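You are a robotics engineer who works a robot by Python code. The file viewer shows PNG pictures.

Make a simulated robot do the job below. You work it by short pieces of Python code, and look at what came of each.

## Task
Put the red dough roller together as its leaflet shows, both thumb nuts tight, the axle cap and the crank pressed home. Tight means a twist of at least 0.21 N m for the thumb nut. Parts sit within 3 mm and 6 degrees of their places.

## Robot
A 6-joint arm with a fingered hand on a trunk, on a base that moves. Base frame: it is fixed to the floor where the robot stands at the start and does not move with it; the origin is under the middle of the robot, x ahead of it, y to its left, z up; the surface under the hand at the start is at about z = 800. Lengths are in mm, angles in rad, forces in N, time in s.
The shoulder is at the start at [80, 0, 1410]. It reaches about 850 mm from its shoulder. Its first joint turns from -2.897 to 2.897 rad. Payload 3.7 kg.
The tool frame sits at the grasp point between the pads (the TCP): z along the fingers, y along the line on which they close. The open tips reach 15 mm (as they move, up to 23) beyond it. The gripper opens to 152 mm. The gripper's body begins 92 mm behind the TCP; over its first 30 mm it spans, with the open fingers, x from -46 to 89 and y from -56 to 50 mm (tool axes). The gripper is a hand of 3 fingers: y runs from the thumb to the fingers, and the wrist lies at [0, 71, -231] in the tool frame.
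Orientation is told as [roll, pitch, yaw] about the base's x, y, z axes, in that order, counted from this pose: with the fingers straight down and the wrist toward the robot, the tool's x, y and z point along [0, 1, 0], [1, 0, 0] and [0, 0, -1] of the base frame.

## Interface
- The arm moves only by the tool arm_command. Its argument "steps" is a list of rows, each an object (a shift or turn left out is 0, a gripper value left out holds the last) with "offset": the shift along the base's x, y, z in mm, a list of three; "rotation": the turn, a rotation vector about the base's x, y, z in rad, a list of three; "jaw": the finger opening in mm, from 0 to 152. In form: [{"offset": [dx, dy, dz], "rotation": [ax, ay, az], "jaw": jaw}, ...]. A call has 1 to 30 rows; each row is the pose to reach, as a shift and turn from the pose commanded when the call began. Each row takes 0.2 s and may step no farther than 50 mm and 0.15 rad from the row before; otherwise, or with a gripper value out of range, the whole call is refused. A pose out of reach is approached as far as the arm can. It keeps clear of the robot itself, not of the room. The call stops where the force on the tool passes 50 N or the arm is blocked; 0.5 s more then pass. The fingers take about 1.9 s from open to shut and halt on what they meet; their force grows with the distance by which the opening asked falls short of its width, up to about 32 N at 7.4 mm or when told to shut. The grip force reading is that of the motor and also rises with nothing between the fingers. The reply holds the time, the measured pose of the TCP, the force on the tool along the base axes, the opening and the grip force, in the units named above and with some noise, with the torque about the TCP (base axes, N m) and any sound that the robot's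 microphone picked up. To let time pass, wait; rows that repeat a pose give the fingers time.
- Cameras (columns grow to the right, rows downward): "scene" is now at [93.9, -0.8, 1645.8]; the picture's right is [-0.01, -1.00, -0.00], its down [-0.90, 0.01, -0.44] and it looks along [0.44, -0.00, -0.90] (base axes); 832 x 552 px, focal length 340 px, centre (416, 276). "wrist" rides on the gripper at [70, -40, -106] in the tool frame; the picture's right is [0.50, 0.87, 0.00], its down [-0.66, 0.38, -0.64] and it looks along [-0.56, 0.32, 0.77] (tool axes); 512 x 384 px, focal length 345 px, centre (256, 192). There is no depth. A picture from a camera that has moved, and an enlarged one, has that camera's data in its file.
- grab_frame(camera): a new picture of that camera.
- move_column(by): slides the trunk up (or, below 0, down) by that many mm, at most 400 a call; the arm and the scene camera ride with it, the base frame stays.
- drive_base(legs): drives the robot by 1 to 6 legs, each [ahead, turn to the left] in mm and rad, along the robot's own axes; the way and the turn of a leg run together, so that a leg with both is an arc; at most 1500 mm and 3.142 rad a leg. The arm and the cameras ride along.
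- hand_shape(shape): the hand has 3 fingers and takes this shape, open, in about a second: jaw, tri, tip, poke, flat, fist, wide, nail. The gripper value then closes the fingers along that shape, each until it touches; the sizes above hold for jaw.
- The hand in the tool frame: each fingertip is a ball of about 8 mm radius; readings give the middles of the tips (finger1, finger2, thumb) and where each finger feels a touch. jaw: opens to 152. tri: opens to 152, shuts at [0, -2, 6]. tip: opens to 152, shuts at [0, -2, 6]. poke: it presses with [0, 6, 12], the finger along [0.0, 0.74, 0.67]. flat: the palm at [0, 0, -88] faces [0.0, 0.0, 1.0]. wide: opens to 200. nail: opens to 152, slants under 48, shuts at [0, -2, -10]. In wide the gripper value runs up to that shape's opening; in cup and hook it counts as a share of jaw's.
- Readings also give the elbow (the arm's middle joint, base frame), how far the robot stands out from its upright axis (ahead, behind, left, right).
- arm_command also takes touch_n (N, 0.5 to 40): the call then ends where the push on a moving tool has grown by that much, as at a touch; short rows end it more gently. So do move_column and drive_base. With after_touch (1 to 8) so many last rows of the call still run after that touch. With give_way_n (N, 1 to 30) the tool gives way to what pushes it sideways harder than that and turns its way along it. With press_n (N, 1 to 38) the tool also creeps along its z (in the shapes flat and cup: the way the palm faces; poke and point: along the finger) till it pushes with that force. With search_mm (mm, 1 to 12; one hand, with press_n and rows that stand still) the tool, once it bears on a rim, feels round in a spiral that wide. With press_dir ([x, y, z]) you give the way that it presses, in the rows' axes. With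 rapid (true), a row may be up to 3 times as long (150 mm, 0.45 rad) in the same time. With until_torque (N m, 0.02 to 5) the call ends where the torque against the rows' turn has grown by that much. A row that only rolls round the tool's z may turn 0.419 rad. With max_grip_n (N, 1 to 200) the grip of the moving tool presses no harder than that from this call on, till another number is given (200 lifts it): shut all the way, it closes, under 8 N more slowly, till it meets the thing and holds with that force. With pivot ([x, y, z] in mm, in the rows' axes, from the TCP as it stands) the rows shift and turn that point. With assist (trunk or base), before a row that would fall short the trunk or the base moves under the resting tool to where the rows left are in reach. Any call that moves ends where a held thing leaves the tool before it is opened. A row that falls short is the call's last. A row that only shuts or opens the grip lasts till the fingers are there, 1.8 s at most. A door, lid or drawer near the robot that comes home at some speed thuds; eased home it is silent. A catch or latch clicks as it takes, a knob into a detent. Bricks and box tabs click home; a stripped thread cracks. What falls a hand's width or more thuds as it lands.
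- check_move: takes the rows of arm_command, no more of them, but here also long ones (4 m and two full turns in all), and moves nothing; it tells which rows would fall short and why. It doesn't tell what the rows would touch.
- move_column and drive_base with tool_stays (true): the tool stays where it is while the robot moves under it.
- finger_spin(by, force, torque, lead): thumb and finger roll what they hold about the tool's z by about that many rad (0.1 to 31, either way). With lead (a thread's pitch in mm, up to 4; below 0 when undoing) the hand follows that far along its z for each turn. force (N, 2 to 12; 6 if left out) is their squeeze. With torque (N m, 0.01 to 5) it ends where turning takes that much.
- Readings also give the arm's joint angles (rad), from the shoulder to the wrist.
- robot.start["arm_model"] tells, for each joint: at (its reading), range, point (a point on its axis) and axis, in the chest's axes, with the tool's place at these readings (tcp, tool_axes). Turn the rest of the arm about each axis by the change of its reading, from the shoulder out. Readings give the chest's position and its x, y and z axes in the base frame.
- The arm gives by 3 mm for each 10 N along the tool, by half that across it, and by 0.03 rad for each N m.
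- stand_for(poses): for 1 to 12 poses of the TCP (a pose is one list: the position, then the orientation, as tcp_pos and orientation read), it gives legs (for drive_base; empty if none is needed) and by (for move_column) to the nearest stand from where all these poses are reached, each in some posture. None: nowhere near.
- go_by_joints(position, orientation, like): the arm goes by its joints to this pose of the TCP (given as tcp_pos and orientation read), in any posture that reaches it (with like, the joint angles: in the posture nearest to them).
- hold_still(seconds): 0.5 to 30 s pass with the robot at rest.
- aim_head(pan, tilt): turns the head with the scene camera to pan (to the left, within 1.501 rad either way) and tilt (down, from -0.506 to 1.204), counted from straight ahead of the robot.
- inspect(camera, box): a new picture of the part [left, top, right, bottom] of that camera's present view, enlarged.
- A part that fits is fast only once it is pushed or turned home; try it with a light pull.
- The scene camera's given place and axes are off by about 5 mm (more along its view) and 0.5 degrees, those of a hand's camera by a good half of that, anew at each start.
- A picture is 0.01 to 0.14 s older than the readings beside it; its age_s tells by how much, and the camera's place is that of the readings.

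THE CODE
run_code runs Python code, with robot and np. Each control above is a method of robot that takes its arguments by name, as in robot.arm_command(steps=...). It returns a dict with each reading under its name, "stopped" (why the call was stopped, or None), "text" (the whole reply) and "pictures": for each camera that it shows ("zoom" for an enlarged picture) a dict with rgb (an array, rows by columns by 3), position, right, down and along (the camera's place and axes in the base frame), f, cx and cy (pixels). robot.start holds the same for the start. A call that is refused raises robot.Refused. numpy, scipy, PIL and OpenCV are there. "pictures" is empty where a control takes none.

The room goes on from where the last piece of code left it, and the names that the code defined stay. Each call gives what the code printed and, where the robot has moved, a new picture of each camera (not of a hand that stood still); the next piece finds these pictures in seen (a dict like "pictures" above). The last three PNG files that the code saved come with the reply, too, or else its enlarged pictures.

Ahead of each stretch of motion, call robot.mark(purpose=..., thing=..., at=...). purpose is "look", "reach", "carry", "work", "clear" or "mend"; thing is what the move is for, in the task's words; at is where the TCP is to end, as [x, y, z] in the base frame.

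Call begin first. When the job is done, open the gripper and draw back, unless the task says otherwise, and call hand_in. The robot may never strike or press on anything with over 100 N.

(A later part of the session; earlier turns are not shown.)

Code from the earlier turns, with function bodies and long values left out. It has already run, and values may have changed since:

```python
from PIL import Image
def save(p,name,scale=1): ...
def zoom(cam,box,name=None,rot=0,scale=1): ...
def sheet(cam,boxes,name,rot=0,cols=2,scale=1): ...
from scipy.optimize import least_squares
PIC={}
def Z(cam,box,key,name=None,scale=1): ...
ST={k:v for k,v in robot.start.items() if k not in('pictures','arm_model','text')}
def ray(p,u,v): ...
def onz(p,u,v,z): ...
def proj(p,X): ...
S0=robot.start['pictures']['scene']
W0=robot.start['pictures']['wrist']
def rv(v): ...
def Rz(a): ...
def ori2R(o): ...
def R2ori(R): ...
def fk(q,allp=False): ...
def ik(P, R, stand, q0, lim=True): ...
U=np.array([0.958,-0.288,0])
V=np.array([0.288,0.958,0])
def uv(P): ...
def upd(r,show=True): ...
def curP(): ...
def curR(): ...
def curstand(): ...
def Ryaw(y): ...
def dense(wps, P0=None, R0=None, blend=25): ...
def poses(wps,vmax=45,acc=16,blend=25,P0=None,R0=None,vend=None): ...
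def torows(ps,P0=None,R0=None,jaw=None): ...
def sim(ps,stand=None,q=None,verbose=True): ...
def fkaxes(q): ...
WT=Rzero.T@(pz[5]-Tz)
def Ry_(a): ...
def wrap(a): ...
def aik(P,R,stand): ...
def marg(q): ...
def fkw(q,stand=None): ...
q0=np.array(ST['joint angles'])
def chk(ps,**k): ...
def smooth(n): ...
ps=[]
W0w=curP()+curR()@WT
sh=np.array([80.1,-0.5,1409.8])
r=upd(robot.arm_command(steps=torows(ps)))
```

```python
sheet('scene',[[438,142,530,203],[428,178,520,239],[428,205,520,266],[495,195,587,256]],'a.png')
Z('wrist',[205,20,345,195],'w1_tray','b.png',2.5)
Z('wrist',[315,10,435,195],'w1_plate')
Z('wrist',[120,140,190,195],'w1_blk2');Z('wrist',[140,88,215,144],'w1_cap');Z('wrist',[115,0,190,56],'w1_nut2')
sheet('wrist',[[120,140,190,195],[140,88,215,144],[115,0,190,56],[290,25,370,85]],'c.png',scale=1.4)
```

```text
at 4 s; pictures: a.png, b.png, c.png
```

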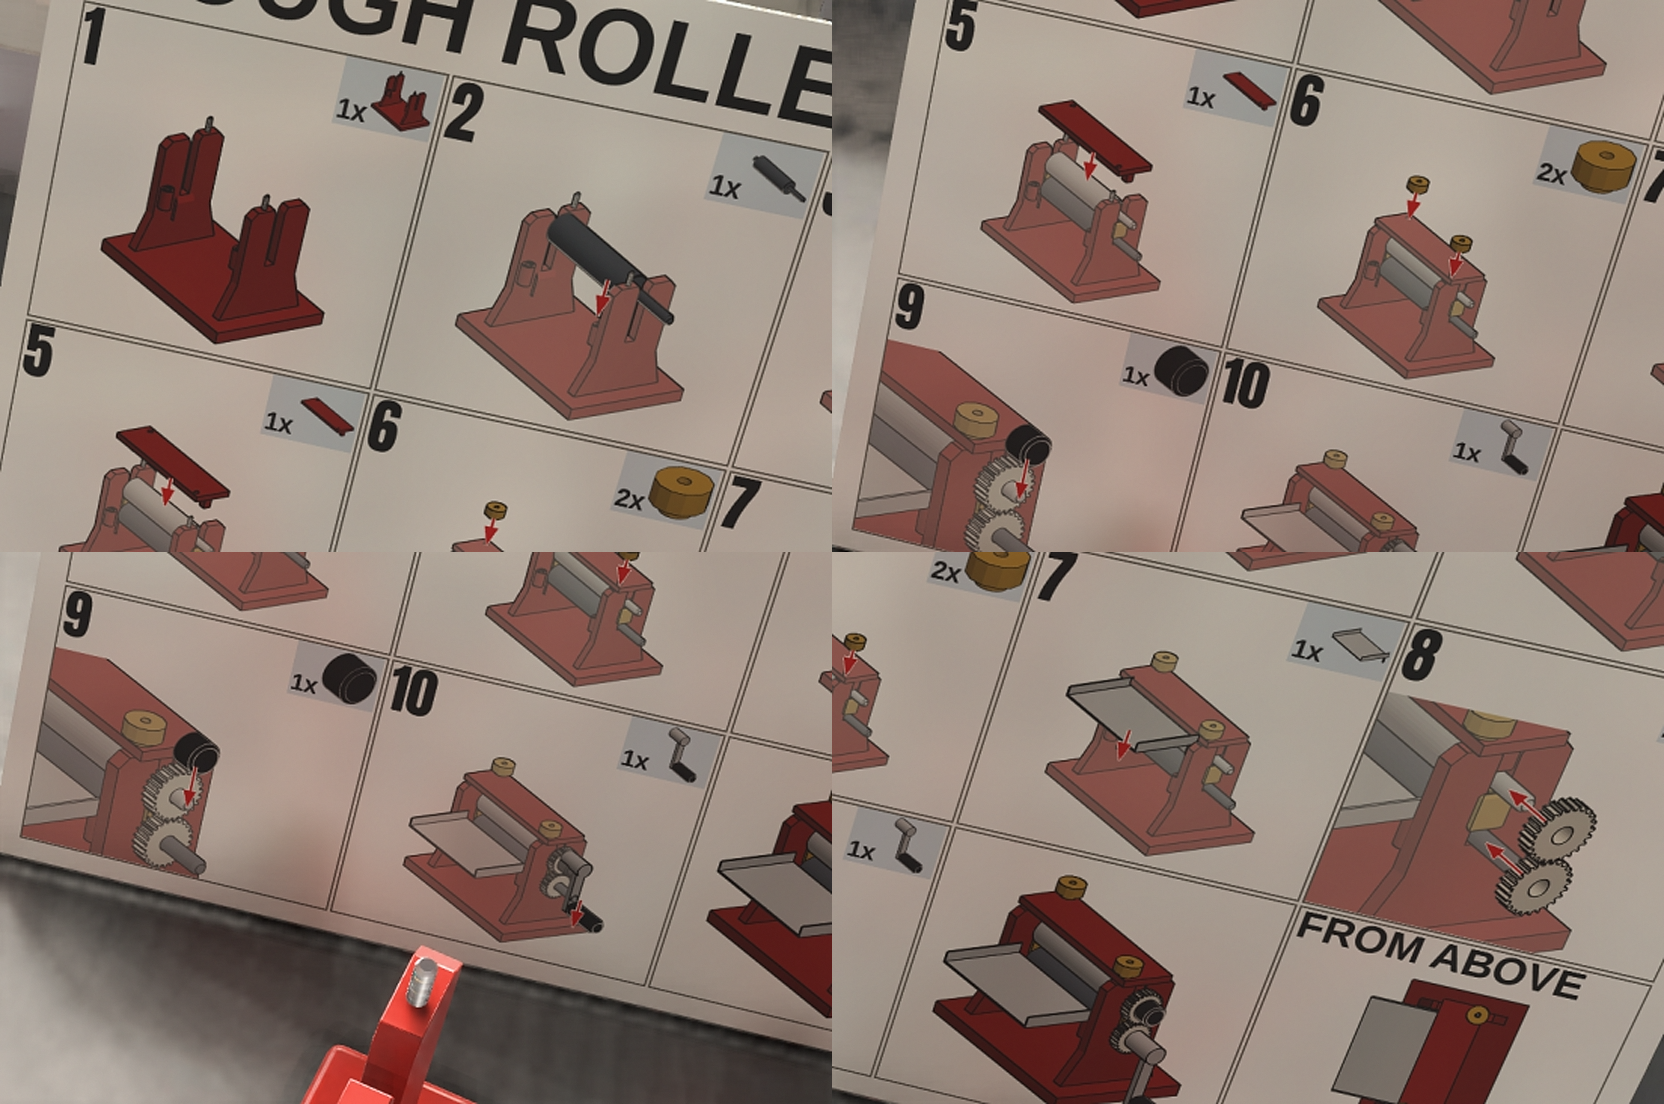

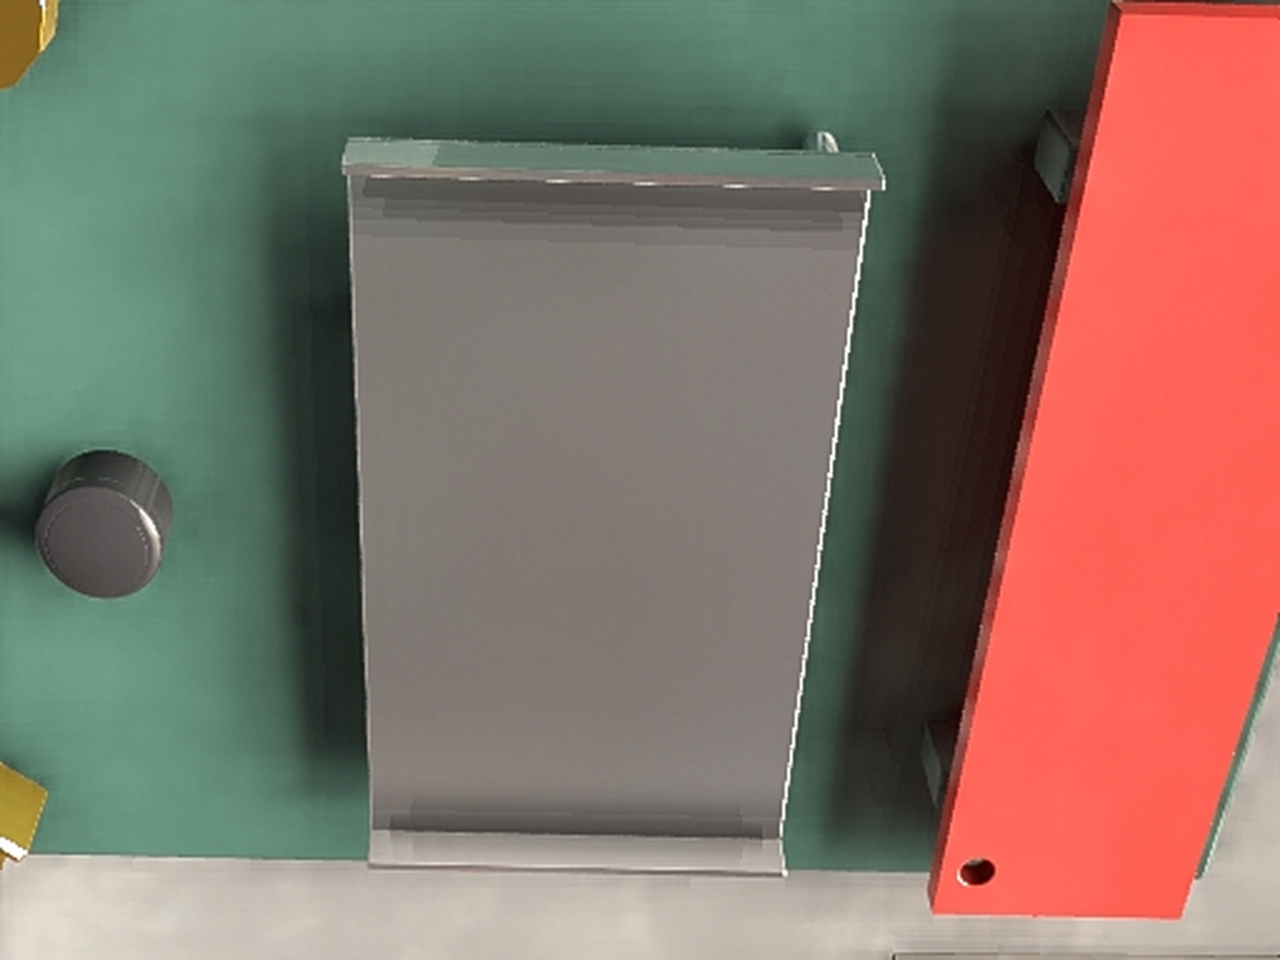

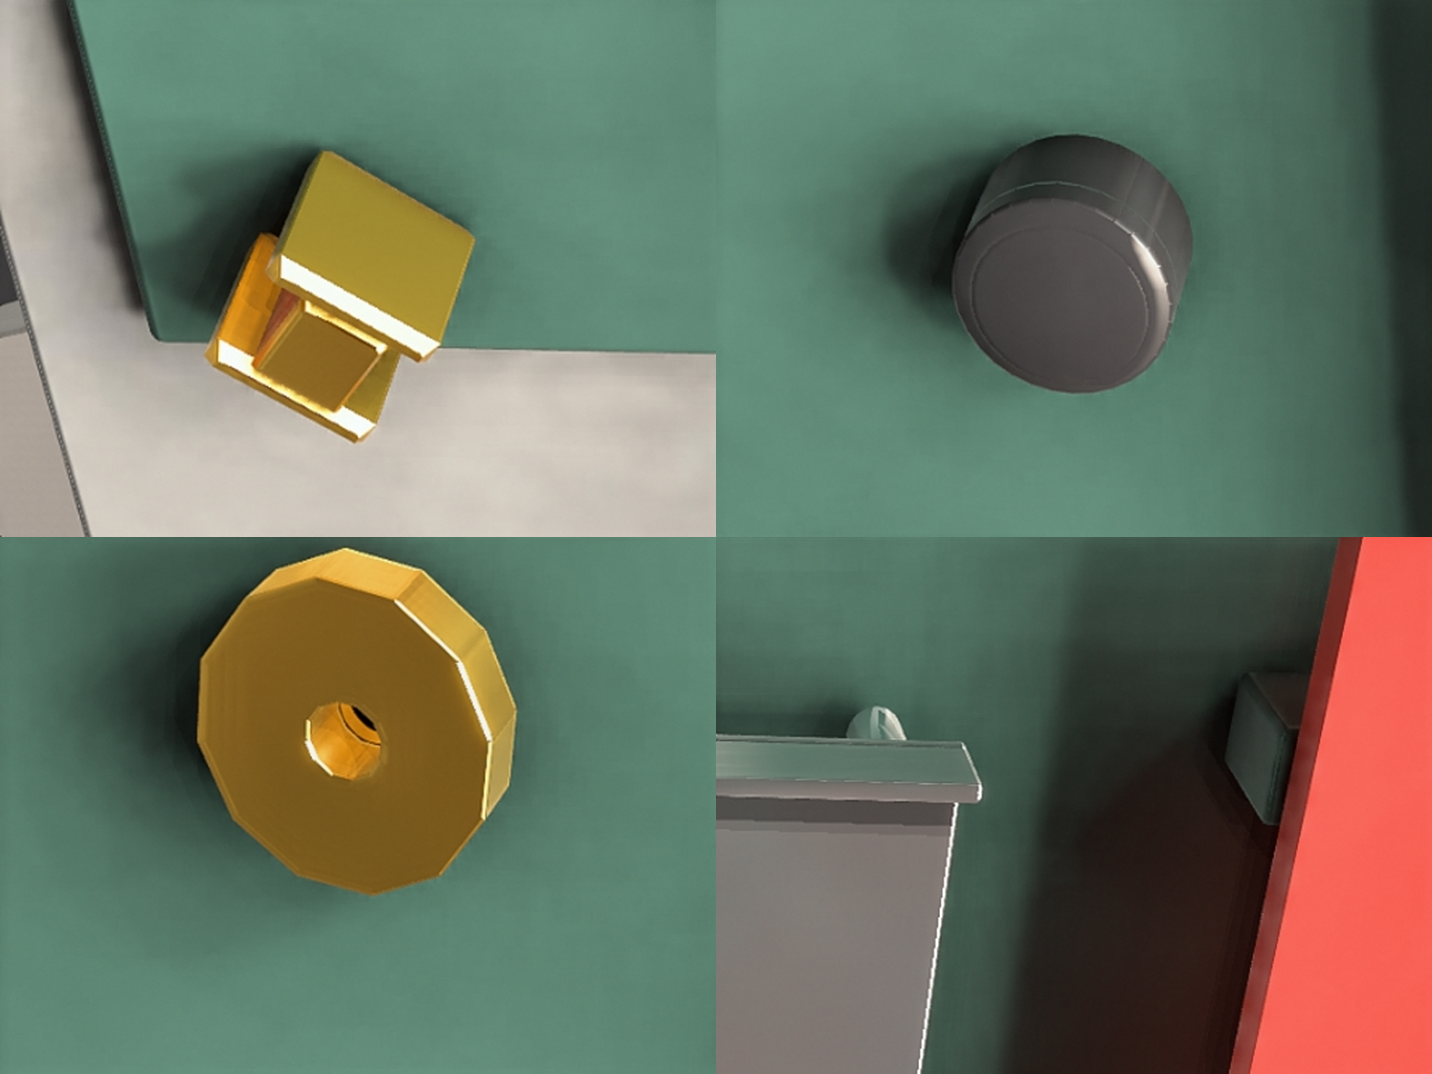

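```python
CAL={'scene':np.zeros(6),'wrist':np.zeros(6)}
def camof(p,cal=None):
    c=(cal or CAL)[p['cam']]
    M=np.c_[p['right'],p['down'],p['along']]; u_,_,vt=np.linalg.svd(M); M=u_@vt
    return np.array(p['position'])+M@c[:3], M@rv(c[3:]/1000)
def cproj(p,X,cal=None):
    o,M=camof(p,cal); Y=(np.atleast_2d(X)-o)@M
    return np.c_[p['cx']+p['f']*Y[:,0]/Y[:,2],p['cy']+p['f']*Y[:,1]/Y[:,2]]
def cray(p,u,v,cal=None):
    o,M=camof(p,cal); d=M@np.array([(u-p['cx'])/p['f'],(v-p['cy'])/p['f'],1]); return o,d/np.linalg.norm(d)
def conz(p,u,v,z):
    o,d=cray(p,u,v); return o+d*(z-o[2])/d[2]
FP=dict(x=440,y=-200,z=800,th=-0.45,yi=70,t=12,hb=12,H=140,s=7,zs=75,wp=34,c1=7,c1z=7,c2=3,wf=55,zk=50,xs=20,ys=76,zst=160,xk=-32,yk=62,zsk=90)
def F2W(X,fp=None):
    fp=fp or FP; return np.array(X,float)@Rz(fp['th']).T+[fp['x'],fp['y'],fp['z']]
def W2F(X,fp=None):
    fp=fp or FP; return (np.array(X,float)-[fp['x'],fp['y'],fp['z']])@Rz(fp['th'])
def fpoint(name,fp):
    a=name.split('.'); sy=1 if a[1]=='L' else -1
    if a[2]=='stud': return [sy*fp['xs'],sy*fp['ys'],fp['zst']]
    if a[2]=='studb': return [sy*fp['xs'],sy*fp['ys'],fp['H']]
    if a[2]=='sock': return [fp['xk'],sy*fp['yk'],fp['zsk']]
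    y=sy*(fp['yi']+(fp['t'] if a[3]=='o' else 0)); sx=1 if a[4]=='f' else -1
    x,z={'foot':(fp['wf'],fp['hb']),'knee':(fp['wp'],fp['zk']),'ch':(fp['wp'],fp['H']-fp['c1z']),'top':(fp['wp']-fp['c1'],fp['H']),'tops':(fp['s']+fp['c2'],fp['H']),'slot':(fp['s'],fp['zs']),'seam':(fp['s'],fp['hb'])}[a[2]]
    return [sx*x,y,z]
OBS=[];PTS={}
def ob(key,sc,d,sig=2.0):
    for n,(u,v) in d.items():
        OBS[:]=[o for o in OBS if not(o[0]==key and o[1]==n)]
        OBS.append((key,n,u/sc,v/sc,sig/sc))
def tri(obs):
    A=np.zeros((3,3));b=np.zeros(3)
    for o in obs:
        c,d=cray(PIC[o[0]],o[2],o[3]); M=np.eye(3)-np.outer(d,d); A+=M;b+=M@c
    if np.linalg.eigvalsh(A)[0]<1e-3: return conz(PIC[obs[0][0]],obs[0][2],obs[0][3],830)
    return np.linalg.solve(A,b)
def viewid(k): return (PIC[k]['cam'],)+tuple(np.round(PIC[k]['position'],0))
ZPRI={}
def BA(verbose=True,thr=2.0):
    names=sorted({o[1] for o in OBS if not o[1].startswith('F.')}); fk_=list(FP)
    views=sorted({viewid(o[0]) for o in OBS}); vi={v:i for i,v in enumerate(views)}
    x0=np.r_[CAL['scene'],CAL['wrist'],[FP[k] for k in fk_],np.concatenate([tri([o for o in OBS if o[1]==n]) for n in names]),np.zeros(6*len(views))]
    n0=12+len(fk_); n1=n0+3*len(names); fp0=np.array([FP[k] for k in fk_])
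    by={}
    for o in OBS: by.setdefault(o[0],[]).append(o)
    def f(x,det=False):
        fp=dict(zip(fk_,x[12:n0])); P=dict(zip(names,x[n0:n1].reshape(-1,3))); E=x[n1:].reshape(-1,6); res=[];out=[]
        for k,os_ in by.items():
            p=PIC[k]; cal={p['cam']:(x[:6] if p['cam']=='scene' else x[6:12])+E[vi[viewid(k)]]}
            X=np.array([F2W(fpoint(o[1],fp),fp) if o[1].startswith('F.') else P[o[1]] for o in os_])
            e=(cproj(p,X,cal)-np.array([o[2:4] for o in os_]))/np.array([o[4] for o in os_])[:,None]; res.append(e.ravel())
            if det: out+=[(k,o[1],ee) for o,ee in zip(os_,e)]
        if det: return out
        res+=[x[:6]/[3,3,6,6,6,6],x[6:12]/[2,2,3,4,4,4],(E/[.25,.25,.25,1.,1.,1.]).ravel(),(x[12:n0]-fp0)/100,[(fp['hb']-12)/0.5],[(P[n][2]-fp['z']-z)/s for n,(z,s) in ZPRI.items() if n in P]]
        return np.concatenate(res)
    s=least_squares(f,x0,x_scale='jac',loss='soft_l1',f_scale=2)
    x=s.x; CAL['scene']=x[:6];CAL['wrist']=x[6:12]; FP.update(dict(zip(fk_,map(float,x[12:n0])))); PTS.update(dict(zip(names,x[n0:n1].reshape(-1,3))))
    sd=np.sqrt(np.diag(np.linalg.pinv(s.jac.T@s.jac)))
    global VE; VE=dict(zip(views,x[n1:].reshape(-1,6)))
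    if verbose:
        print('cal',CAL,'sd',sd[:12]); print({k:(round(FP[k],3 if k=='th' else 1),round(float(e),3 if k=='th' else 1)) for k,e in zip(fk_,sd[12:n0])})
        d=f(x,True); print('rms',np.sqrt(np.mean([e[2]**2 for e in d])),[(a,b,c.round(1)) for a,b,c in d if np.abs(c).max()>thr])
ob('s1_frame',2,{'F.L.top.o.n':(477,288),'F.L.top.i.n':(521,311),'F.L.tops.i.n':(571,221),'F.L.tops.o.n':(521,202),'F.L.foot.o.n':(368,620),'F.L.foot.i.n':(413,640),'F.L.knee.o.n':(414,493),'F.L.knee.i.n':(461,513),'F.L.ch.o.n':(460,333),'F.L.ch.i.n':(505,352),
 'F.R.sock':(1119,701),'F.L.sock':(525,433),'F.L.stud':(612,62),'F.R.stud':(1303,553),'F.L.studb':(603,102),'F.R.studb':(1277,582),
 'F.L.tops.o.f':(556,130),'F.L.tops.i.f':(607,150),'F.L.top.i.f':(649,67),'F.L.top.o.f':(600,47),
 'F.R.tops.i.f':(1297,451),'F.R.tops.o.f':(1351,472),'F.R.top.i.f':(1330,364),'F.R.top.o.f':(1385,386),'F.R.tops.i.n':(1263,528),'F.R.top.i.n':(1228,621),'F.R.top.o.n':(1283,645),'F.R.ch.i.n':(1204,666),'F.R.ch.o.n':(1259,690),'F.R.knee.i.n':(1092,804),'F.R.knee.o.n':(1141,825),'F.R.foot.i.n':(1018,923),'F.R.foot.o.n':(1066,946)},2.5)
ob('w1_frame',2.5,{'F.L.foot.o.n':(408,146),'F.L.knee.o.n':(452,298),'F.L.ch.o.n':(414,646),'F.L.top.o.n':(443,686),'F.L.tops.o.n':(555,695),'F.L.slot.o.n':(595,390),'F.L.slot.o.f':(647,394),'F.L.foot.o.f':(852,206),'F.R.sock':(400,763),'F.R.foot.i.n':(351,497),'F.L.seam.o.n':(606,170),'F.L.seam.o.f':(662,177),'F.R.slot.i.n':(497,724),'F.R.slot.i.f':(545,727),'F.L.top.i.n':(436,714),'F.L.tops.i.n':(549,724),'leafBR':(1024,699),'tabNR':(241,789)},2.5)
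ob('s1_leaf',2,{'leafBR':(1142,1057),'leafBL':(122,815),'matFR':(95,658)},3)
ob('S1',1,{'tabNR':(601.5,381.5)},0.8)
ob('s0_right',1.5,{'holeL':(492,75),'holeR':(826,241),'plNR':(849,264),'plFR':(886,157),'plFL':(472,56),'plNL':(426,156),'matFR':(922,175),'nut2':(268,559),'cap':(516,599),'blk2':(658,728)},2)
ob('w1_tray',2.5,{'holeR':(976,871),'plNR':(934,913),'plFR':(1182,918),'plNL':(1121,13),'cap':(98,542),'matFR':(1207,877)},2.5)
ob('w1_blk2',1.4,{'blk2':(320,360)},4); ob('w1_nut2',1.4,{'nut2':(346,740-537)},4)
ob('W1',1,{'holeL':(412.5,38.5),'leafBL':(321,195)},0.7); ob('W0',1,{'leafBR':(172,131.5)},0.7)
ZPRI={'leafBR':(1,2),'leafBL':(1,2),'tabNR':(0,1)}
BA()
for n,P in PTS.items(): print(n,P,uv(P))
```

```text
cal {'scene': array([ 2.273,  0.003,  4.145, -1.539, -3.667, -3.474]), 'wrist': array([-0.498,  0.004, -1.154, -5.961, -4.597,  4.6  ])} sd [2.516 2.254 3.754 2.424 2.247 2.842 1.658 1.737 2.34  2.522 2.597 2.482]
{'x': (433.2, 2.1), 'y': (-200.3, 1.9), 'z': (811.7, 3.2), 'th': (-0.481, 0.003), 'yi': (75.0, 0.3), 't': (11.1, 0.2), 'hb': (12.5, 0.6), 'H': (144.0, 1.0), 's': (6.4, 0.3), 'zs': (73.5, 0.8), 'wp': (39.2, 0.3), 'c1': (7.2, 0.3), 'c1z': (7.6, 0.5), 'c2': (3.2, 0.3), 'wf': (55.0, 0.4), 'zk': (54.1, 0.9), 'xs': (19.9, 0.3), 'ys': (80.7, 0.4), 'zst': (160.1, 1.3), 'xk': (-31.6, 0.5), 'yk': (67.8, 0.5), 'zsk': (89.9, 1.0)}
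rms 0.5495811216371248 [('s1_frame', 'F.L.top.i.n', array([ 2.4, -0.8])), ('w1_frame', 'tabNR', array([-0. ,  2.4]))]
blk2 [434.252  76.211 840.269] [394.065 198.074 840.269]
cap [491.611 134.7   830.747] [432.17  270.627 830.747]
holeL [732.895 157.678 844.732] [656.703 362.129 844.732]
holeR [647.759  15.488 843.694] [616.093 201.392 843.694]
leafBL [626.19  -35.109 810.507] [610.001 146.708 810.507]
leafBR [ 508.387 -435.987  813.371] [ 612.599 -271.26   813.371]
matFR [702.562 -25.31  814.56 ] [680.344 178.091 814.56 ]
nut2 [510.024 231.27  830.709] [421.997 368.444 830.709]
plFL [933.687 216.736 610.356] [832.052 476.535 610.356]
plFR [689.997  -9.613 844.173] [663.786 189.51  844.173]
plNL [691.237 182.873 843.677] [609.538 374.268 843.677]
plNR [637.218   5.867 843.188] [608.765 189.14  843.188]
tabNR [ 224.278 -436.905  809.726] [ 340.687 -353.963  809.726]
at 4 s; pictures: none, as the robot has not moved
```

```python
Z('wrist',[20,0,140,190],'w1_base','a.png',2)
for px in [(60,171),(80,173),(100,174),(118,172)]:
    print(px,[ (z,np.hypot(*conz(PIC['W1'],*px,z)[:2]).round(0)) for z in (100,200,250,300,350)])
for n,px in dict(dL=(135,433),dR=(1016,660),dBR=(740,588),lL=(262,212),lR=(1035,402),lBR=(855,358)).items():
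    print(n,[uv(conz(PIC['s0_rollers'],px[0]/1.5,px[1]/1.5,z)).round(1) for z in (838,845)])
def UV(u,v,z): return U*u+V*v+np.array([0,0,z])
TH=-0.292
def tiltR(R,axis,a): return rv(np.array(axis)*a)@R
def best(P,R,stand):
    s=aik(P,R,stand)[:2]
    if not s: return None
    q=max(s,key=marg); return q
for cz in (1220,1250,1280):
  stand=(55,0,0,cz)
  for name,P in (('dark',UV(568,520,840)),('light',UV(640,520,840))):
    for y in (-137,-77):
      print(cz,name,y,[(t,(lambda q:None if q is None else (round(marg(q),2),round(q[3],2),round(q[6],2)))(best(P,tiltR(Ryaw(np.radians(y)),-V,np.radians(t)),stand))) for t in (0,10,20,30)])
A_=Rz(FP['th'])@[0,1,0]
for cz in (1300,1350,1410):
  stand=(55,0,0,cz)
  for z in (80,190):
    for y in (-147.6,-207.6):
      print(cz,z,y,[(t,(lambda q:None if q is None else (round(marg(q),2),round(q[5],2),round(q[6],2)))(best(F2W([0,0,z]),tiltR(Ryaw(np.radians(y)),-A_,np.radians(t)),stand))) for t in (0,10,20)])
```

```text
(60, 171) [(100, np.float64(420.0)), (200, np.float64(320.0)), (250, np.float64(270.0)), (300, np.float64(222.0)), (350, np.float64(175.0))]
(80, 173) [(100, np.float64(394.0)), (200, np.float64(301.0)), (250, np.float64(256.0)), (300, np.float64(214.0)), (350, np.float64(174.0))]
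(100, 174) [(100, np.float64(376.0)), (200, np.float64(293.0)), (250, np.float64(254.0)), (300, np.float64(219.0)), (350, np.float64(189.0))]
(118, 172) [(100, np.float64(358.0)), (200, np.float64(287.0)), (250, np.float64(255.0)), (300, np.float64(228.0)), (350, np.float64(207.0))]
dL [array([574.3, 614.4, 838. ]), array([570.1, 609.3, 845. ])]
dR [array([572.9, 390.7, 838. ]), array([568.7, 387.5, 845. ])]
dBR [array([573.6, 459.5, 838. ]), array([569.4, 455.7, 845. ])]
lL [array([643.4, 615.8, 838. ]), array([638.6, 610.6, 845. ])]
lR [array([642.8, 414.2, 838. ]), array([638. , 410.8, 845. ])]
lBR [array([642.9, 460.2, 838. ]), array([638.1, 456.4, 845. ])]
1220 dark -137 [(0, (np.float64(0.16), np.float64(0.51), np.float64(2.85))), (10, (np.float64(0.11), np.float64(0.86), np.float64(2.89))), (20, (np.float64(0.08), np.float64(1.03), np.float64(2.92))), (30, (np.float64(0.04), np.float64(1.12), np.float64(2.97)))]
1220 dark -77 [(0, None), (10, None), (20, (np.float64(0.61), np.float64(0.64), np.float64(1.72))), (30, (np.float64(0.73), np.float64(0.92), np.float64(1.75)))]
1220 light -137 [(0, None), (10, None), (20, (np.float64(0.18), np.float64(0.39), np.float64(2.83))), (30, (np.float64(0.1), np.float64(0.7), np.float64(2.9)))]
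1220 light -77 [(0, None), (10, None), (20, None), (30, None)]
1250 dark -137 [(0, None), (10, (np.float64(0.11), np.float64(0.75), np.float64(2.89))), (20, (np.float64(0.06), np.float64(0.94), np.float64(2.94))), (30, (np.float64(0.07), np.float64(1.03), np.float64(-0.13)))]
1250 dark -77 [(0, None), (10, None), (20, (np.float64(0.43), np.float64(0.47), np.float64(1.65))), (30, (np.float64(0.78), np.float64(0.82), np.float64(1.72)))]
1250 light -137 [(0, None), (10, None), (20, None), (30, (np.float64(0.04), np.float64(0.51), np.float64(-0.15)))]
1250 light -77 [(0, None), (10, None), (20, None), (30, None)]
1280 dark -137 [(0, None), (10, (np.float64(0.12), np.float64(0.59), np.float64(2.89))), (20, (np.float64(0.04), np.float64(0.82), np.float64(2.97))), (30, (np.float64(0.12), np.float64(0.91), np.float64(-0.06)))]
1280 dark -77 [(0, None), (10, None), (20, None), (30, (np.float64(0.64), np.float64(0.68), np.float64(1.67)))]
1280 light -137 [(0, None), (10, None), (20, None), (30, None)]
1280 light -77 [(0, None), (10, None), (20, None), (30, None)]
1300 80 -147.6 [(0, (np.float64(0.03), np.float64(-1.98), np.float64(2.21))), (10, (np.float64(0.15), np.float64(-1.86), np.float64(2.1))), (20, (np.float64(0.29), np.float64(-1.71), np.float64(1.95)))]
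1300 80 -207.6 [(0, (np.float64(-0.04), np.float64(-1.65), np.float64(3.04))), (10, (np.float64(-0.02), np.float64(-1.43), np.float64(3.02))), (20, (np.float64(0.02), np.float64(-1.17), np.float64(2.98)))]
1300 190 -147.6 [(0, (np.float64(-0.24), np.float64(-2.24), np.float64(2.55))), (10, (np.float64(-0.14), np.float64(-2.14), np.float64(2.46))), (20, (np.float64(-0.01), np.float64(-2.02), np.float64(2.33)))]
1300 190 -207.6 [(0, (np.float64(-0.08), np.float64(-2.09), np.float64(3.09))), (10, (np.float64(-0.08), np.float64(-1.93), np.float64(3.08))), (20, (np.float64(-0.07), np.float64(-1.7), np.float64(3.07)))]
1350 80 -147.6 [(0, (np.float64(0.17), np.float64(-1.84), np.float64(2.08))), (10, (np.float64(0.29), np.float64(-1.72), np.float64(1.96))), (20, (np.float64(0.43), np.float64(-1.57), np.float64(1.8)))]
1350 80 -207.6 [(0, (np.float64(-0.02), np.float64(-1.45), np.float64(3.03))), (10, (np.float64(0.01), np.float64(-1.23), np.float64(3.0))), (20, (np.float64(0.07), np.float64(-0.96), np.float64(2.94)))]
1350 190 -147.6 [(0, (np.float64(-0.12), np.float64(-2.13), np.float64(2.38))), (10, (np.float64(-0.01), np.float64(-2.02), np.float64(2.28))), (20, (np.float64(0.13), np.float64(-1.88), np.float64(2.15)))]
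1350 190 -207.6 [(0, (np.float64(-0.06), np.float64(-1.89), np.float64(3.07))), (10, (np.float64(-0.05), np.float64(-1.7), np.float64(3.05))), (20, (np.float64(-0.03), np.float64(-1.45), np.float64(3.03)))]
1410 80 -147.6 [(0, (np.float64(0.34), np.float64(-1.67), np.float64(1.94))), (10, (np.float64(0.46), np.float64(-1.55), np.float64(1.8))), (20, (np.float64(0.59), np.float64(-1.42), np.float64(1.63)))]
1410 80 -207.6 [(0, (np.float64(-0.0), np.float64(-1.22), np.float64(3.0))), (10, (np.float64(0.04), np.float64(-0.99), np.float64(2.96))), (20, (np.float64(0.13), np.float64(-0.73), np.float64(2.87)))]
1410 190 -147.6 [(0, (np.float64(0.03), np.float64(-1.98), np.float64(2.21))), (10, (np.float64(0.15), np.float64(-1.86), np.float64(2.1))), (20, (np.float64(0.29), np.float64(-1.71), np.float64(1.95)))]
1410 190 -207.6 [(0, (np.float64(-0.04), np.float64(-1.65), np.float64(3.04))), (10, (np.float64(-0.02), np.float64(-1.43), np.float64(3.02))), (20, (np.float64(0.02), np.float64(-1.17), np.float64(2.98)))]
at 4 s; pictures: a.png
```

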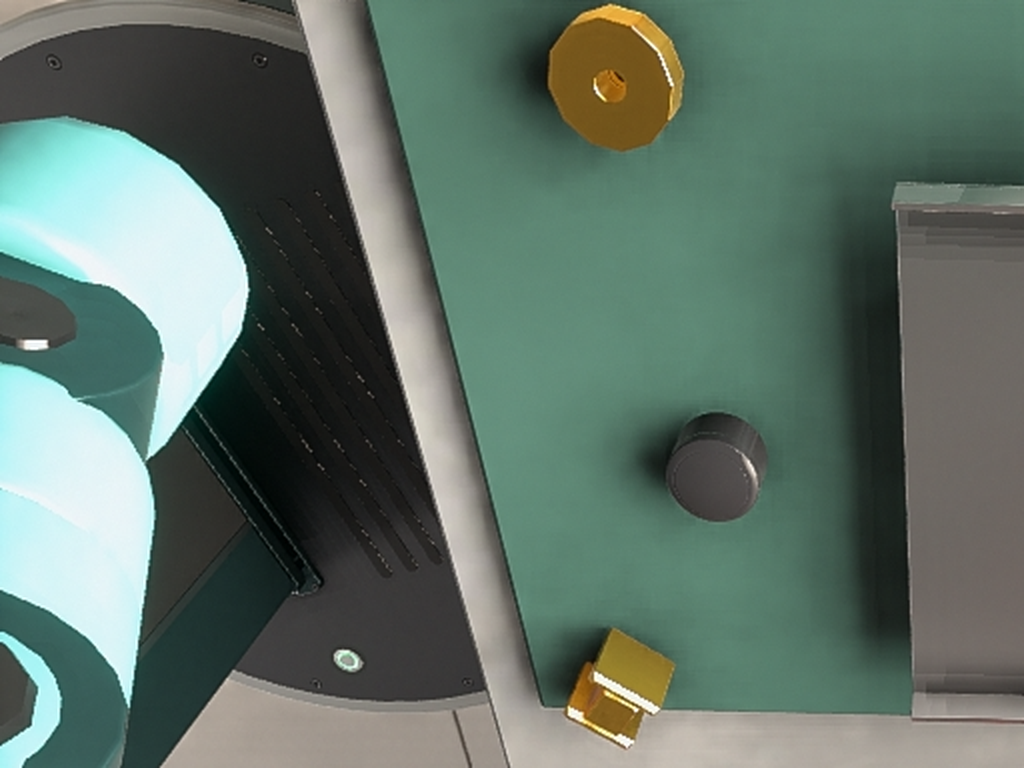

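```python
B_=Rz(FP['th'])@[1,0,0]; UP=np.array([0,0,1.])
def Rhor(rho,a=None):
    a=A_ if a is None else a; b=np.cross(a,UP); y=-b*np.sin(rho)+UP*np.cos(rho); return np.c_[np.cross(y,a),y,a]
def score(P,R,us,vs,czs):
    s=UV(us,vs,0); out=(-9,None)
    for cz in czs:
        sol=aik(P,R,(s[0]-80,s[1],0,cz))
        if sol:
            q=sol[0]; m=min(marg(q),(q[3]-0.35)/2)
            if m>out[0]: out=(round(float(m),2),cz)
    return out
lo=range(1220,1481,20); lo2=range(1140,1481,20)
tasks={'dark':(UV(570,520,842),tiltR(Ryaw(np.radians(-137)),-V,0.15),lo),'light':(UV(640,520,842),tiltR(Ryaw(np.radians(-137)),-V,0.3),lo),
'plate':(UV(636,282,840),Ryaw(np.radians(-137)),lo),'fTop':(F2W([0,0,190]),Ryaw(np.radians(-147.6)),lo),'fLow':(F2W([0,0,80]),Ryaw(np.radians(-147.6)),lo),
'crank':(UV(490,585,845),Ryaw(np.radians(-120)),lo),'hIn':(F2W([0,-95,80]),Rhor(0.9),lo2),'hOut':(F2W([0,-190,80]),Rhor(0.9),lo2)}
for us in (90,130):
    for vs in (-40,0,50,100,150,200):
        print(us,vs,{k:score(t[0],t[1],us,vs,t[2]) for k,t in tasks.items()})
zoom('scene',[120,240,350,350],'a.png',scale=1.5)
for px in [(250,312),(200,296),(300,330)]:
    print([uv(conz(PIC['S0'],*px,z)).round(0) for z in (200,300,400,500)])
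```

```text
90 -40 {'dark': (-9, None), 'light': (-9, None), 'plate': (0.16, 1220), 'fTop': (0.37, 1480), 'fLow': (0.6, 1460), 'crank': (-9, None), 'hIn': (0.32, 1280), 'hOut': (0.21, 1240)}
90 0 {'dark': (-9, None), 'light': (-9, None), 'plate': (0.27, 1220), 'fTop': (0.32, 1480), 'fLow': (0.58, 1460), 'crank': (-9, None), 'hIn': (0.29, 1260), 'hOut': (0.15, 1200)}
90 50 {'dark': (0.1, 1220), 'light': (-9, None), 'plate': (0.35, 1220), 'fTop': (0.27, 1480), 'fLow': (0.53, 1460), 'crank': (-9, None), 'hIn': (0.23, 1220), 'hOut': (-9, None)}
90 100 {'dark': (0.26, 1240), 'light': (0.11, 1220), 'plate': (0.4, 1220), 'fTop': (0.24, 1480), 'fLow': (0.47, 1460), 'crank': (0.22, 1220), 'hIn': (0.17, 1160), 'hOut': (-9, None)}
90 150 {'dark': (0.35, 1280), 'light': (0.3, 1220), 'plate': (0.43, 1220), 'fTop': (0.22, 1480), 'fLow': (0.41, 1440), 'crank': (0.38, 1220), 'hIn': (-9, None), 'hOut': (-9, None)}
90 200 {'dark': (0.42, 1300), 'light': (0.41, 1220), 'plate': (0.44, 1220), 'fTop': (0.22, 1480), 'fLow': (0.36, 1420), 'crank': (0.45, 1260), 'hIn': (-9, None), 'hOut': (-9, None)}
130 -40 {'dark': (-9, None), 'light': (-9, None), 'plate': (0.35, 1220), 'fTop': (0.33, 1480), 'fLow': (0.63, 1480), 'crank': (-9, None), 'hIn': (0.25, 1300), 'hOut': (0.16, 1260)}
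130 0 {'dark': (-9, None), 'light': (-9, None), 'plate': (0.42, 1220), 'fTop': (0.27, 1480), 'fLow': (0.6, 1480), 'crank': (-9, None), 'hIn': (0.23, 1280), 'hOut': (0.12, 1220)}
130 50 {'dark': (0.14, 1280), 'light': (0.08, 1220), 'plate': (0.47, 1220), 'fTop': (0.21, 1480), 'fLow': (0.53, 1480), 'crank': (0.13, 1220), 'hIn': (0.17, 1240), 'hOut': (0.06, 1140)}
130 100 {'dark': (0.23, 1320), 'light': (0.3, 1220), 'plate': (0.51, 1240), 'fTop': (0.16, 1480), 'fLow': (0.47, 1480), 'crank': (0.32, 1240), 'hIn': (0.14, 1200), 'hOut': (-9, None)}
130 150 {'dark': (0.32, 1360), 'light': (0.37, 1260), 'plate': (0.5, 1260), 'fTop': (0.14, 1480), 'fLow': (0.43, 1480), 'crank': (0.39, 1280), 'hIn': (-9, None), 'hOut': (-9, None)}
130 200 {'dark': (0.42, 1360), 'light': (0.46, 1260), 'plate': (0.49, 1280), 'fTop': (0.13, 1480), 'fLow': (0.38, 1460), 'crank': (0.47, 1320), 'hIn': (-9, None), 'hOut': (-9, None)}
[array([386., 893., 200.]), array([366., 833., 300.]), array([345., 773., 400.]), array([325., 712., 500.])]
[array([ 391., 1152.,  200.]), array([ 370., 1074.,  300.]), array([350., 996., 400.]), array([329., 918., 500.])]
[array([373., 641., 200.]), array([354., 599., 300.]), array([334., 556., 400.]), array([315., 513., 500.])]
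at 4 s; pictures: a.png
```

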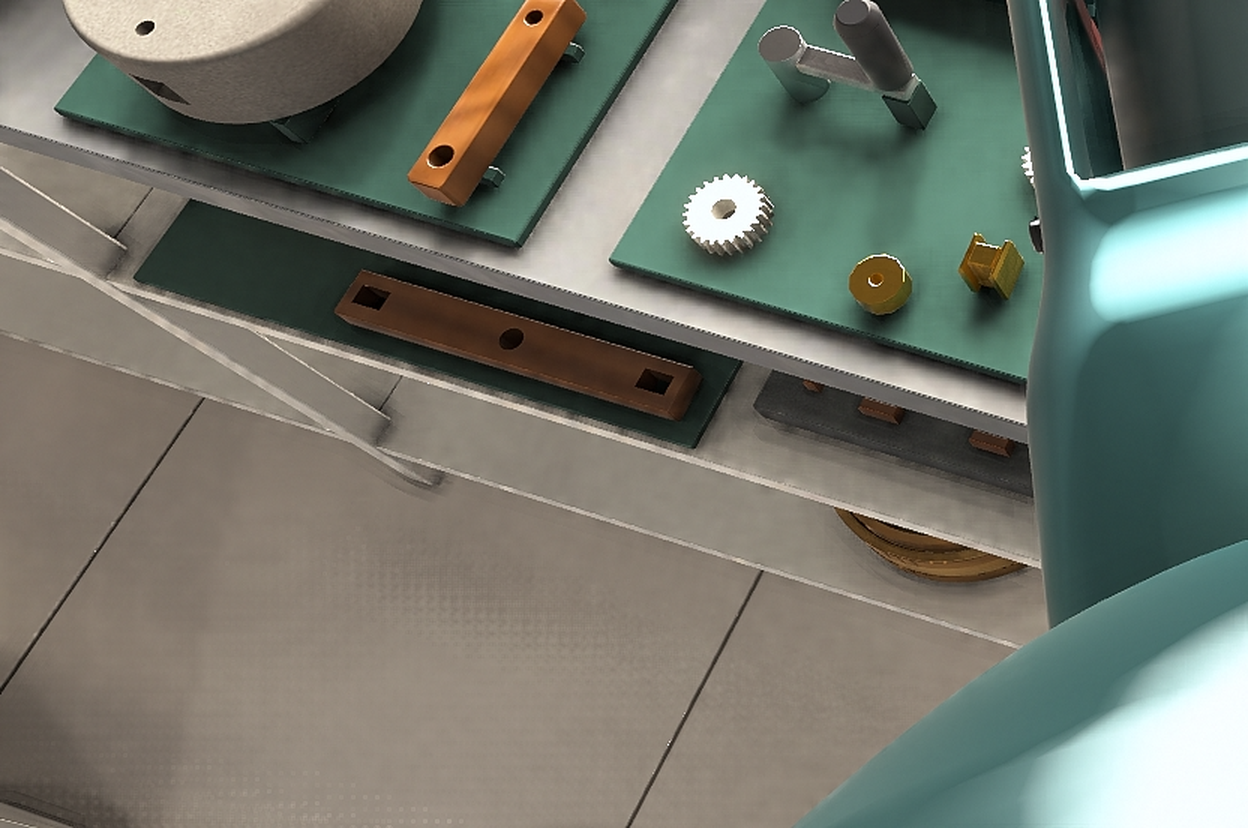

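```python
Pt=UV(545,470,1050);Rt=tiltR(Ryaw(np.radians(-136.7)),-V,0.15)
qt=aik(Pt,Rt,curstand())[0];print(qt,marg(qt))
q0=np.array(ST['joint angles'])
for s in np.linspace(0,1,11):
    p,R,pts=fkw(q0+(qt-q0)*s)
    tips=[uv(p+R@np.array(t)).round(0) for t in ST['fingertips']]
    print(uv(p).round(0),tips,uv(pts[5]).round(0))
print([uv(conz(PIC['S0'],*px,z)).round(0) for px,z in (((293,177),811),((286,70),1090),((286,70),1120),((430,135),900),((430,135),950),((430,157),811))])
```

```text
[-0.477  0.928  0.     0.925  0.113 -1.079  2.802] 0.19982905068895285
[ 517.  371. 1059.] [array([ 589.,  416., 1053.]), array([ 520.,  287., 1053.]), array([ 444.,  411., 1052.])] [ 579.  337. 1289.]
[ 530.  371. 1050.] [array([ 608.,  404., 1046.]), array([ 520.,  287., 1051.]), array([ 464.,  421., 1036.])] [ 573.  348. 1287.]
[ 540.  373. 1045.] [array([ 623.,  394., 1044.]), array([ 518.,  292., 1050.]), array([ 483.,  431., 1024.])] [ 567.  359. 1284.]
[ 548.  377. 1041.] [array([ 632.,  384., 1044.]), array([ 512.,  301., 1047.]), array([ 502.,  443., 1015.])] [ 559.  369. 1282.]
[ 552.  383. 1039.] [array([ 637.,  377., 1046.]), array([ 505.,  314., 1044.]), array([ 520.,  455., 1009.])] [ 550.  378. 1280.]
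[ 555.  392. 1037.] [array([ 637.,  371., 1048.]), array([ 496.,  332., 1039.]), array([ 536.,  468., 1007.])] [ 540.  386. 1278.]
[ 555.  403. 1037.] [array([ 632.,  369., 1050.]), array([ 488.,  353., 1034.]), array([ 550.,  482., 1009.])] [ 529.  393. 1276.]
[ 554.  417. 1037.] [array([ 624.,  371., 1052.]), array([ 480.,  378., 1030.]), array([ 563.,  497., 1014.])] [ 517.  398. 1275.]
[ 552.  433. 1040.] [array([ 614.,  375., 1052.]), array([ 473.,  407., 1027.]), array([ 574.,  512., 1022.])] [ 504.  403. 1274.]
[ 549.  451. 1044.] [array([ 602.,  384., 1051.]), array([ 468.,  438., 1028.]), array([ 582.,  528., 1035.])] [ 491.  407. 1273.]
[ 546.  470. 1050.] [array([ 589.,  397., 1051.]), array([ 463.,  470., 1032.]), array([ 589.,  543., 1050.])] [ 476.  409. 1273.]
[array([709., 617., 811.]), array([ 825.,  592., 1090.]), array([ 785.,  561., 1120.]), array([914., 225., 900.]), array([858., 211., 950.]), array([914., 222., 811.])]
at 4 s; pictures: none, as the robot has not moved
```

```python
Z('scene',[440,245,520,298],'s1_fL');Z('scene',[480,270,560,345],'s1_fR')
robot.mark(purpose='reach',thing='dark roller',at=[float(x) for x in Pt])
r=upd(robot.go_by_joints(position=[float(x) for x in Pt],orientation=[float(x) for x in R2ori(Rt)],like=[float(x) for x in qt]))
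print(ST['joint angles'],ST['chest position'])
def snap(key,cam='wrist'):
    r=robot.grab_frame(camera=cam); p=dict(r['pictures'][cam]); p['cam']=cam; p['state']=dict(ST); PIC[key]=p; return p
p=snap('W2'); save(p,'a.png',2)
```

```text
t 6.3 stop: None | tcp [657.3, 294.5, 1048.6] ori [0.13, 0.079, -2.385] F [-0.5, -0.5, -0.2] T [-0.01, 0.02, 0.04] w 151.7 gf 0.0
[-0.478, 0.922, 0.0, 0.932, 0.112, -1.075, 2.806] [0.5, 0.5, 1411.1]
at 6 s; pictures: scene, wrist, a.png
```

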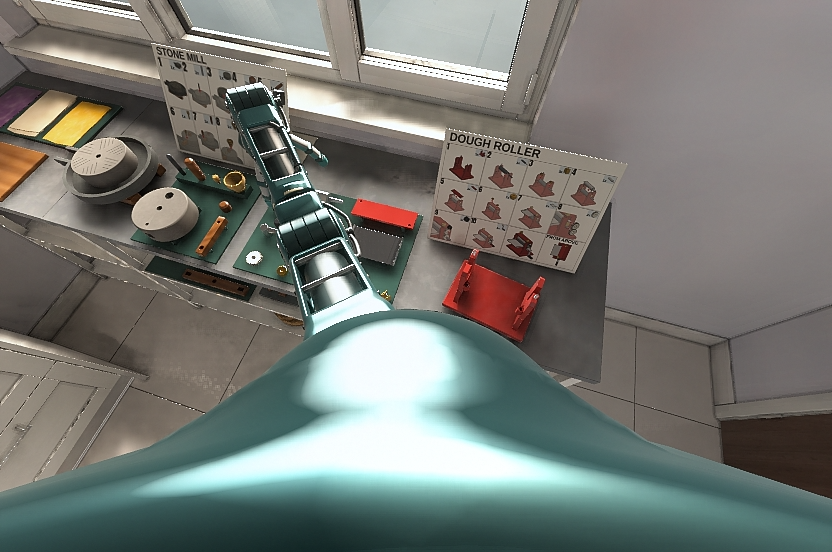

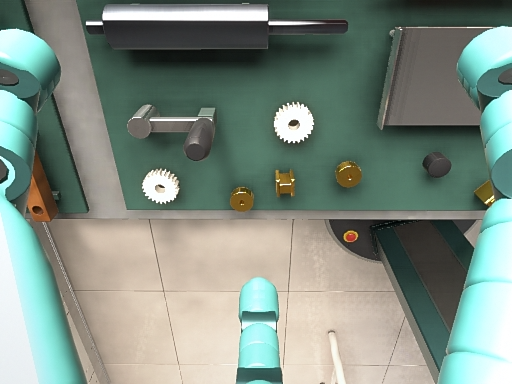

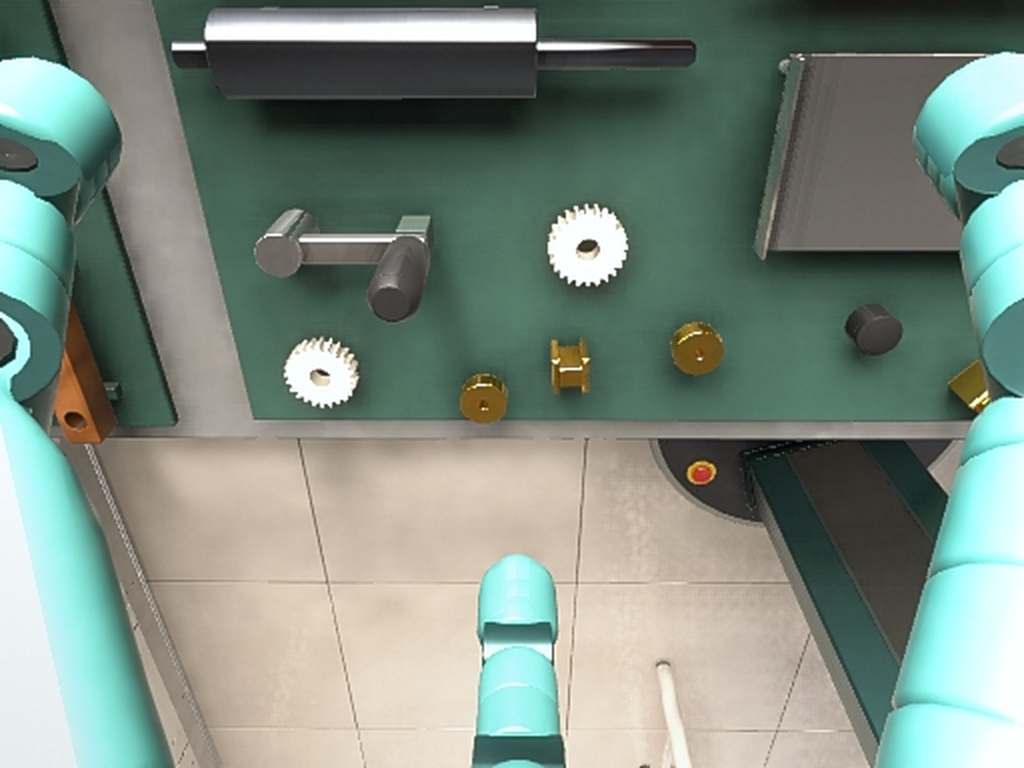

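```python
def ZZ(cam,items,name,half=42,cols=2,scale=1.5):
    ims=[]
    for key,(cx,cy) in items.items():
        W_,H_=(512,384) if cam=='wrist' else (832,552); hy=half*H_/W_
        cx=min(max(cx,half),W_-half); cy=min(max(cy,hy),H_-hy)
        p=Z(cam,[round(cx-half),round(cy-hy),round(cx+half),round(cy+hy)],key); im=Image.fromarray(p['rgb']); ims.append(im.resize((int(im.width*scale),int(im.height*scale)),Image.LANCZOS))
    w,h=ims[0].size; S=Image.new('RGB',(w*cols,h*((len(ims)+cols-1)//cols)))
    for i,im in enumerate(ims): S.paste(im,((i%cols)*w,(i//cols)*h))
    S.save(name); return w,h
print(ZZ('wrist',{'w2_gear1':(160,187),'w2_gear2':(294,122),'w2_nb':(262,188),'w2_nut2':(349,174)},'a.png'))
ZZ('wrist',{'w2_dL':(115,28),'w2_dR':(308,28),'w2_crank':(172,131),'w2_cap':(436,165)},'b.png',half=50)
ZZ('wrist',{'w2_trF':(400,32),'w2_trN':(390,118)},'c.png')
```

```text
(768, 576)
at 6 s; pictures: a.png, b.png, c.png
```

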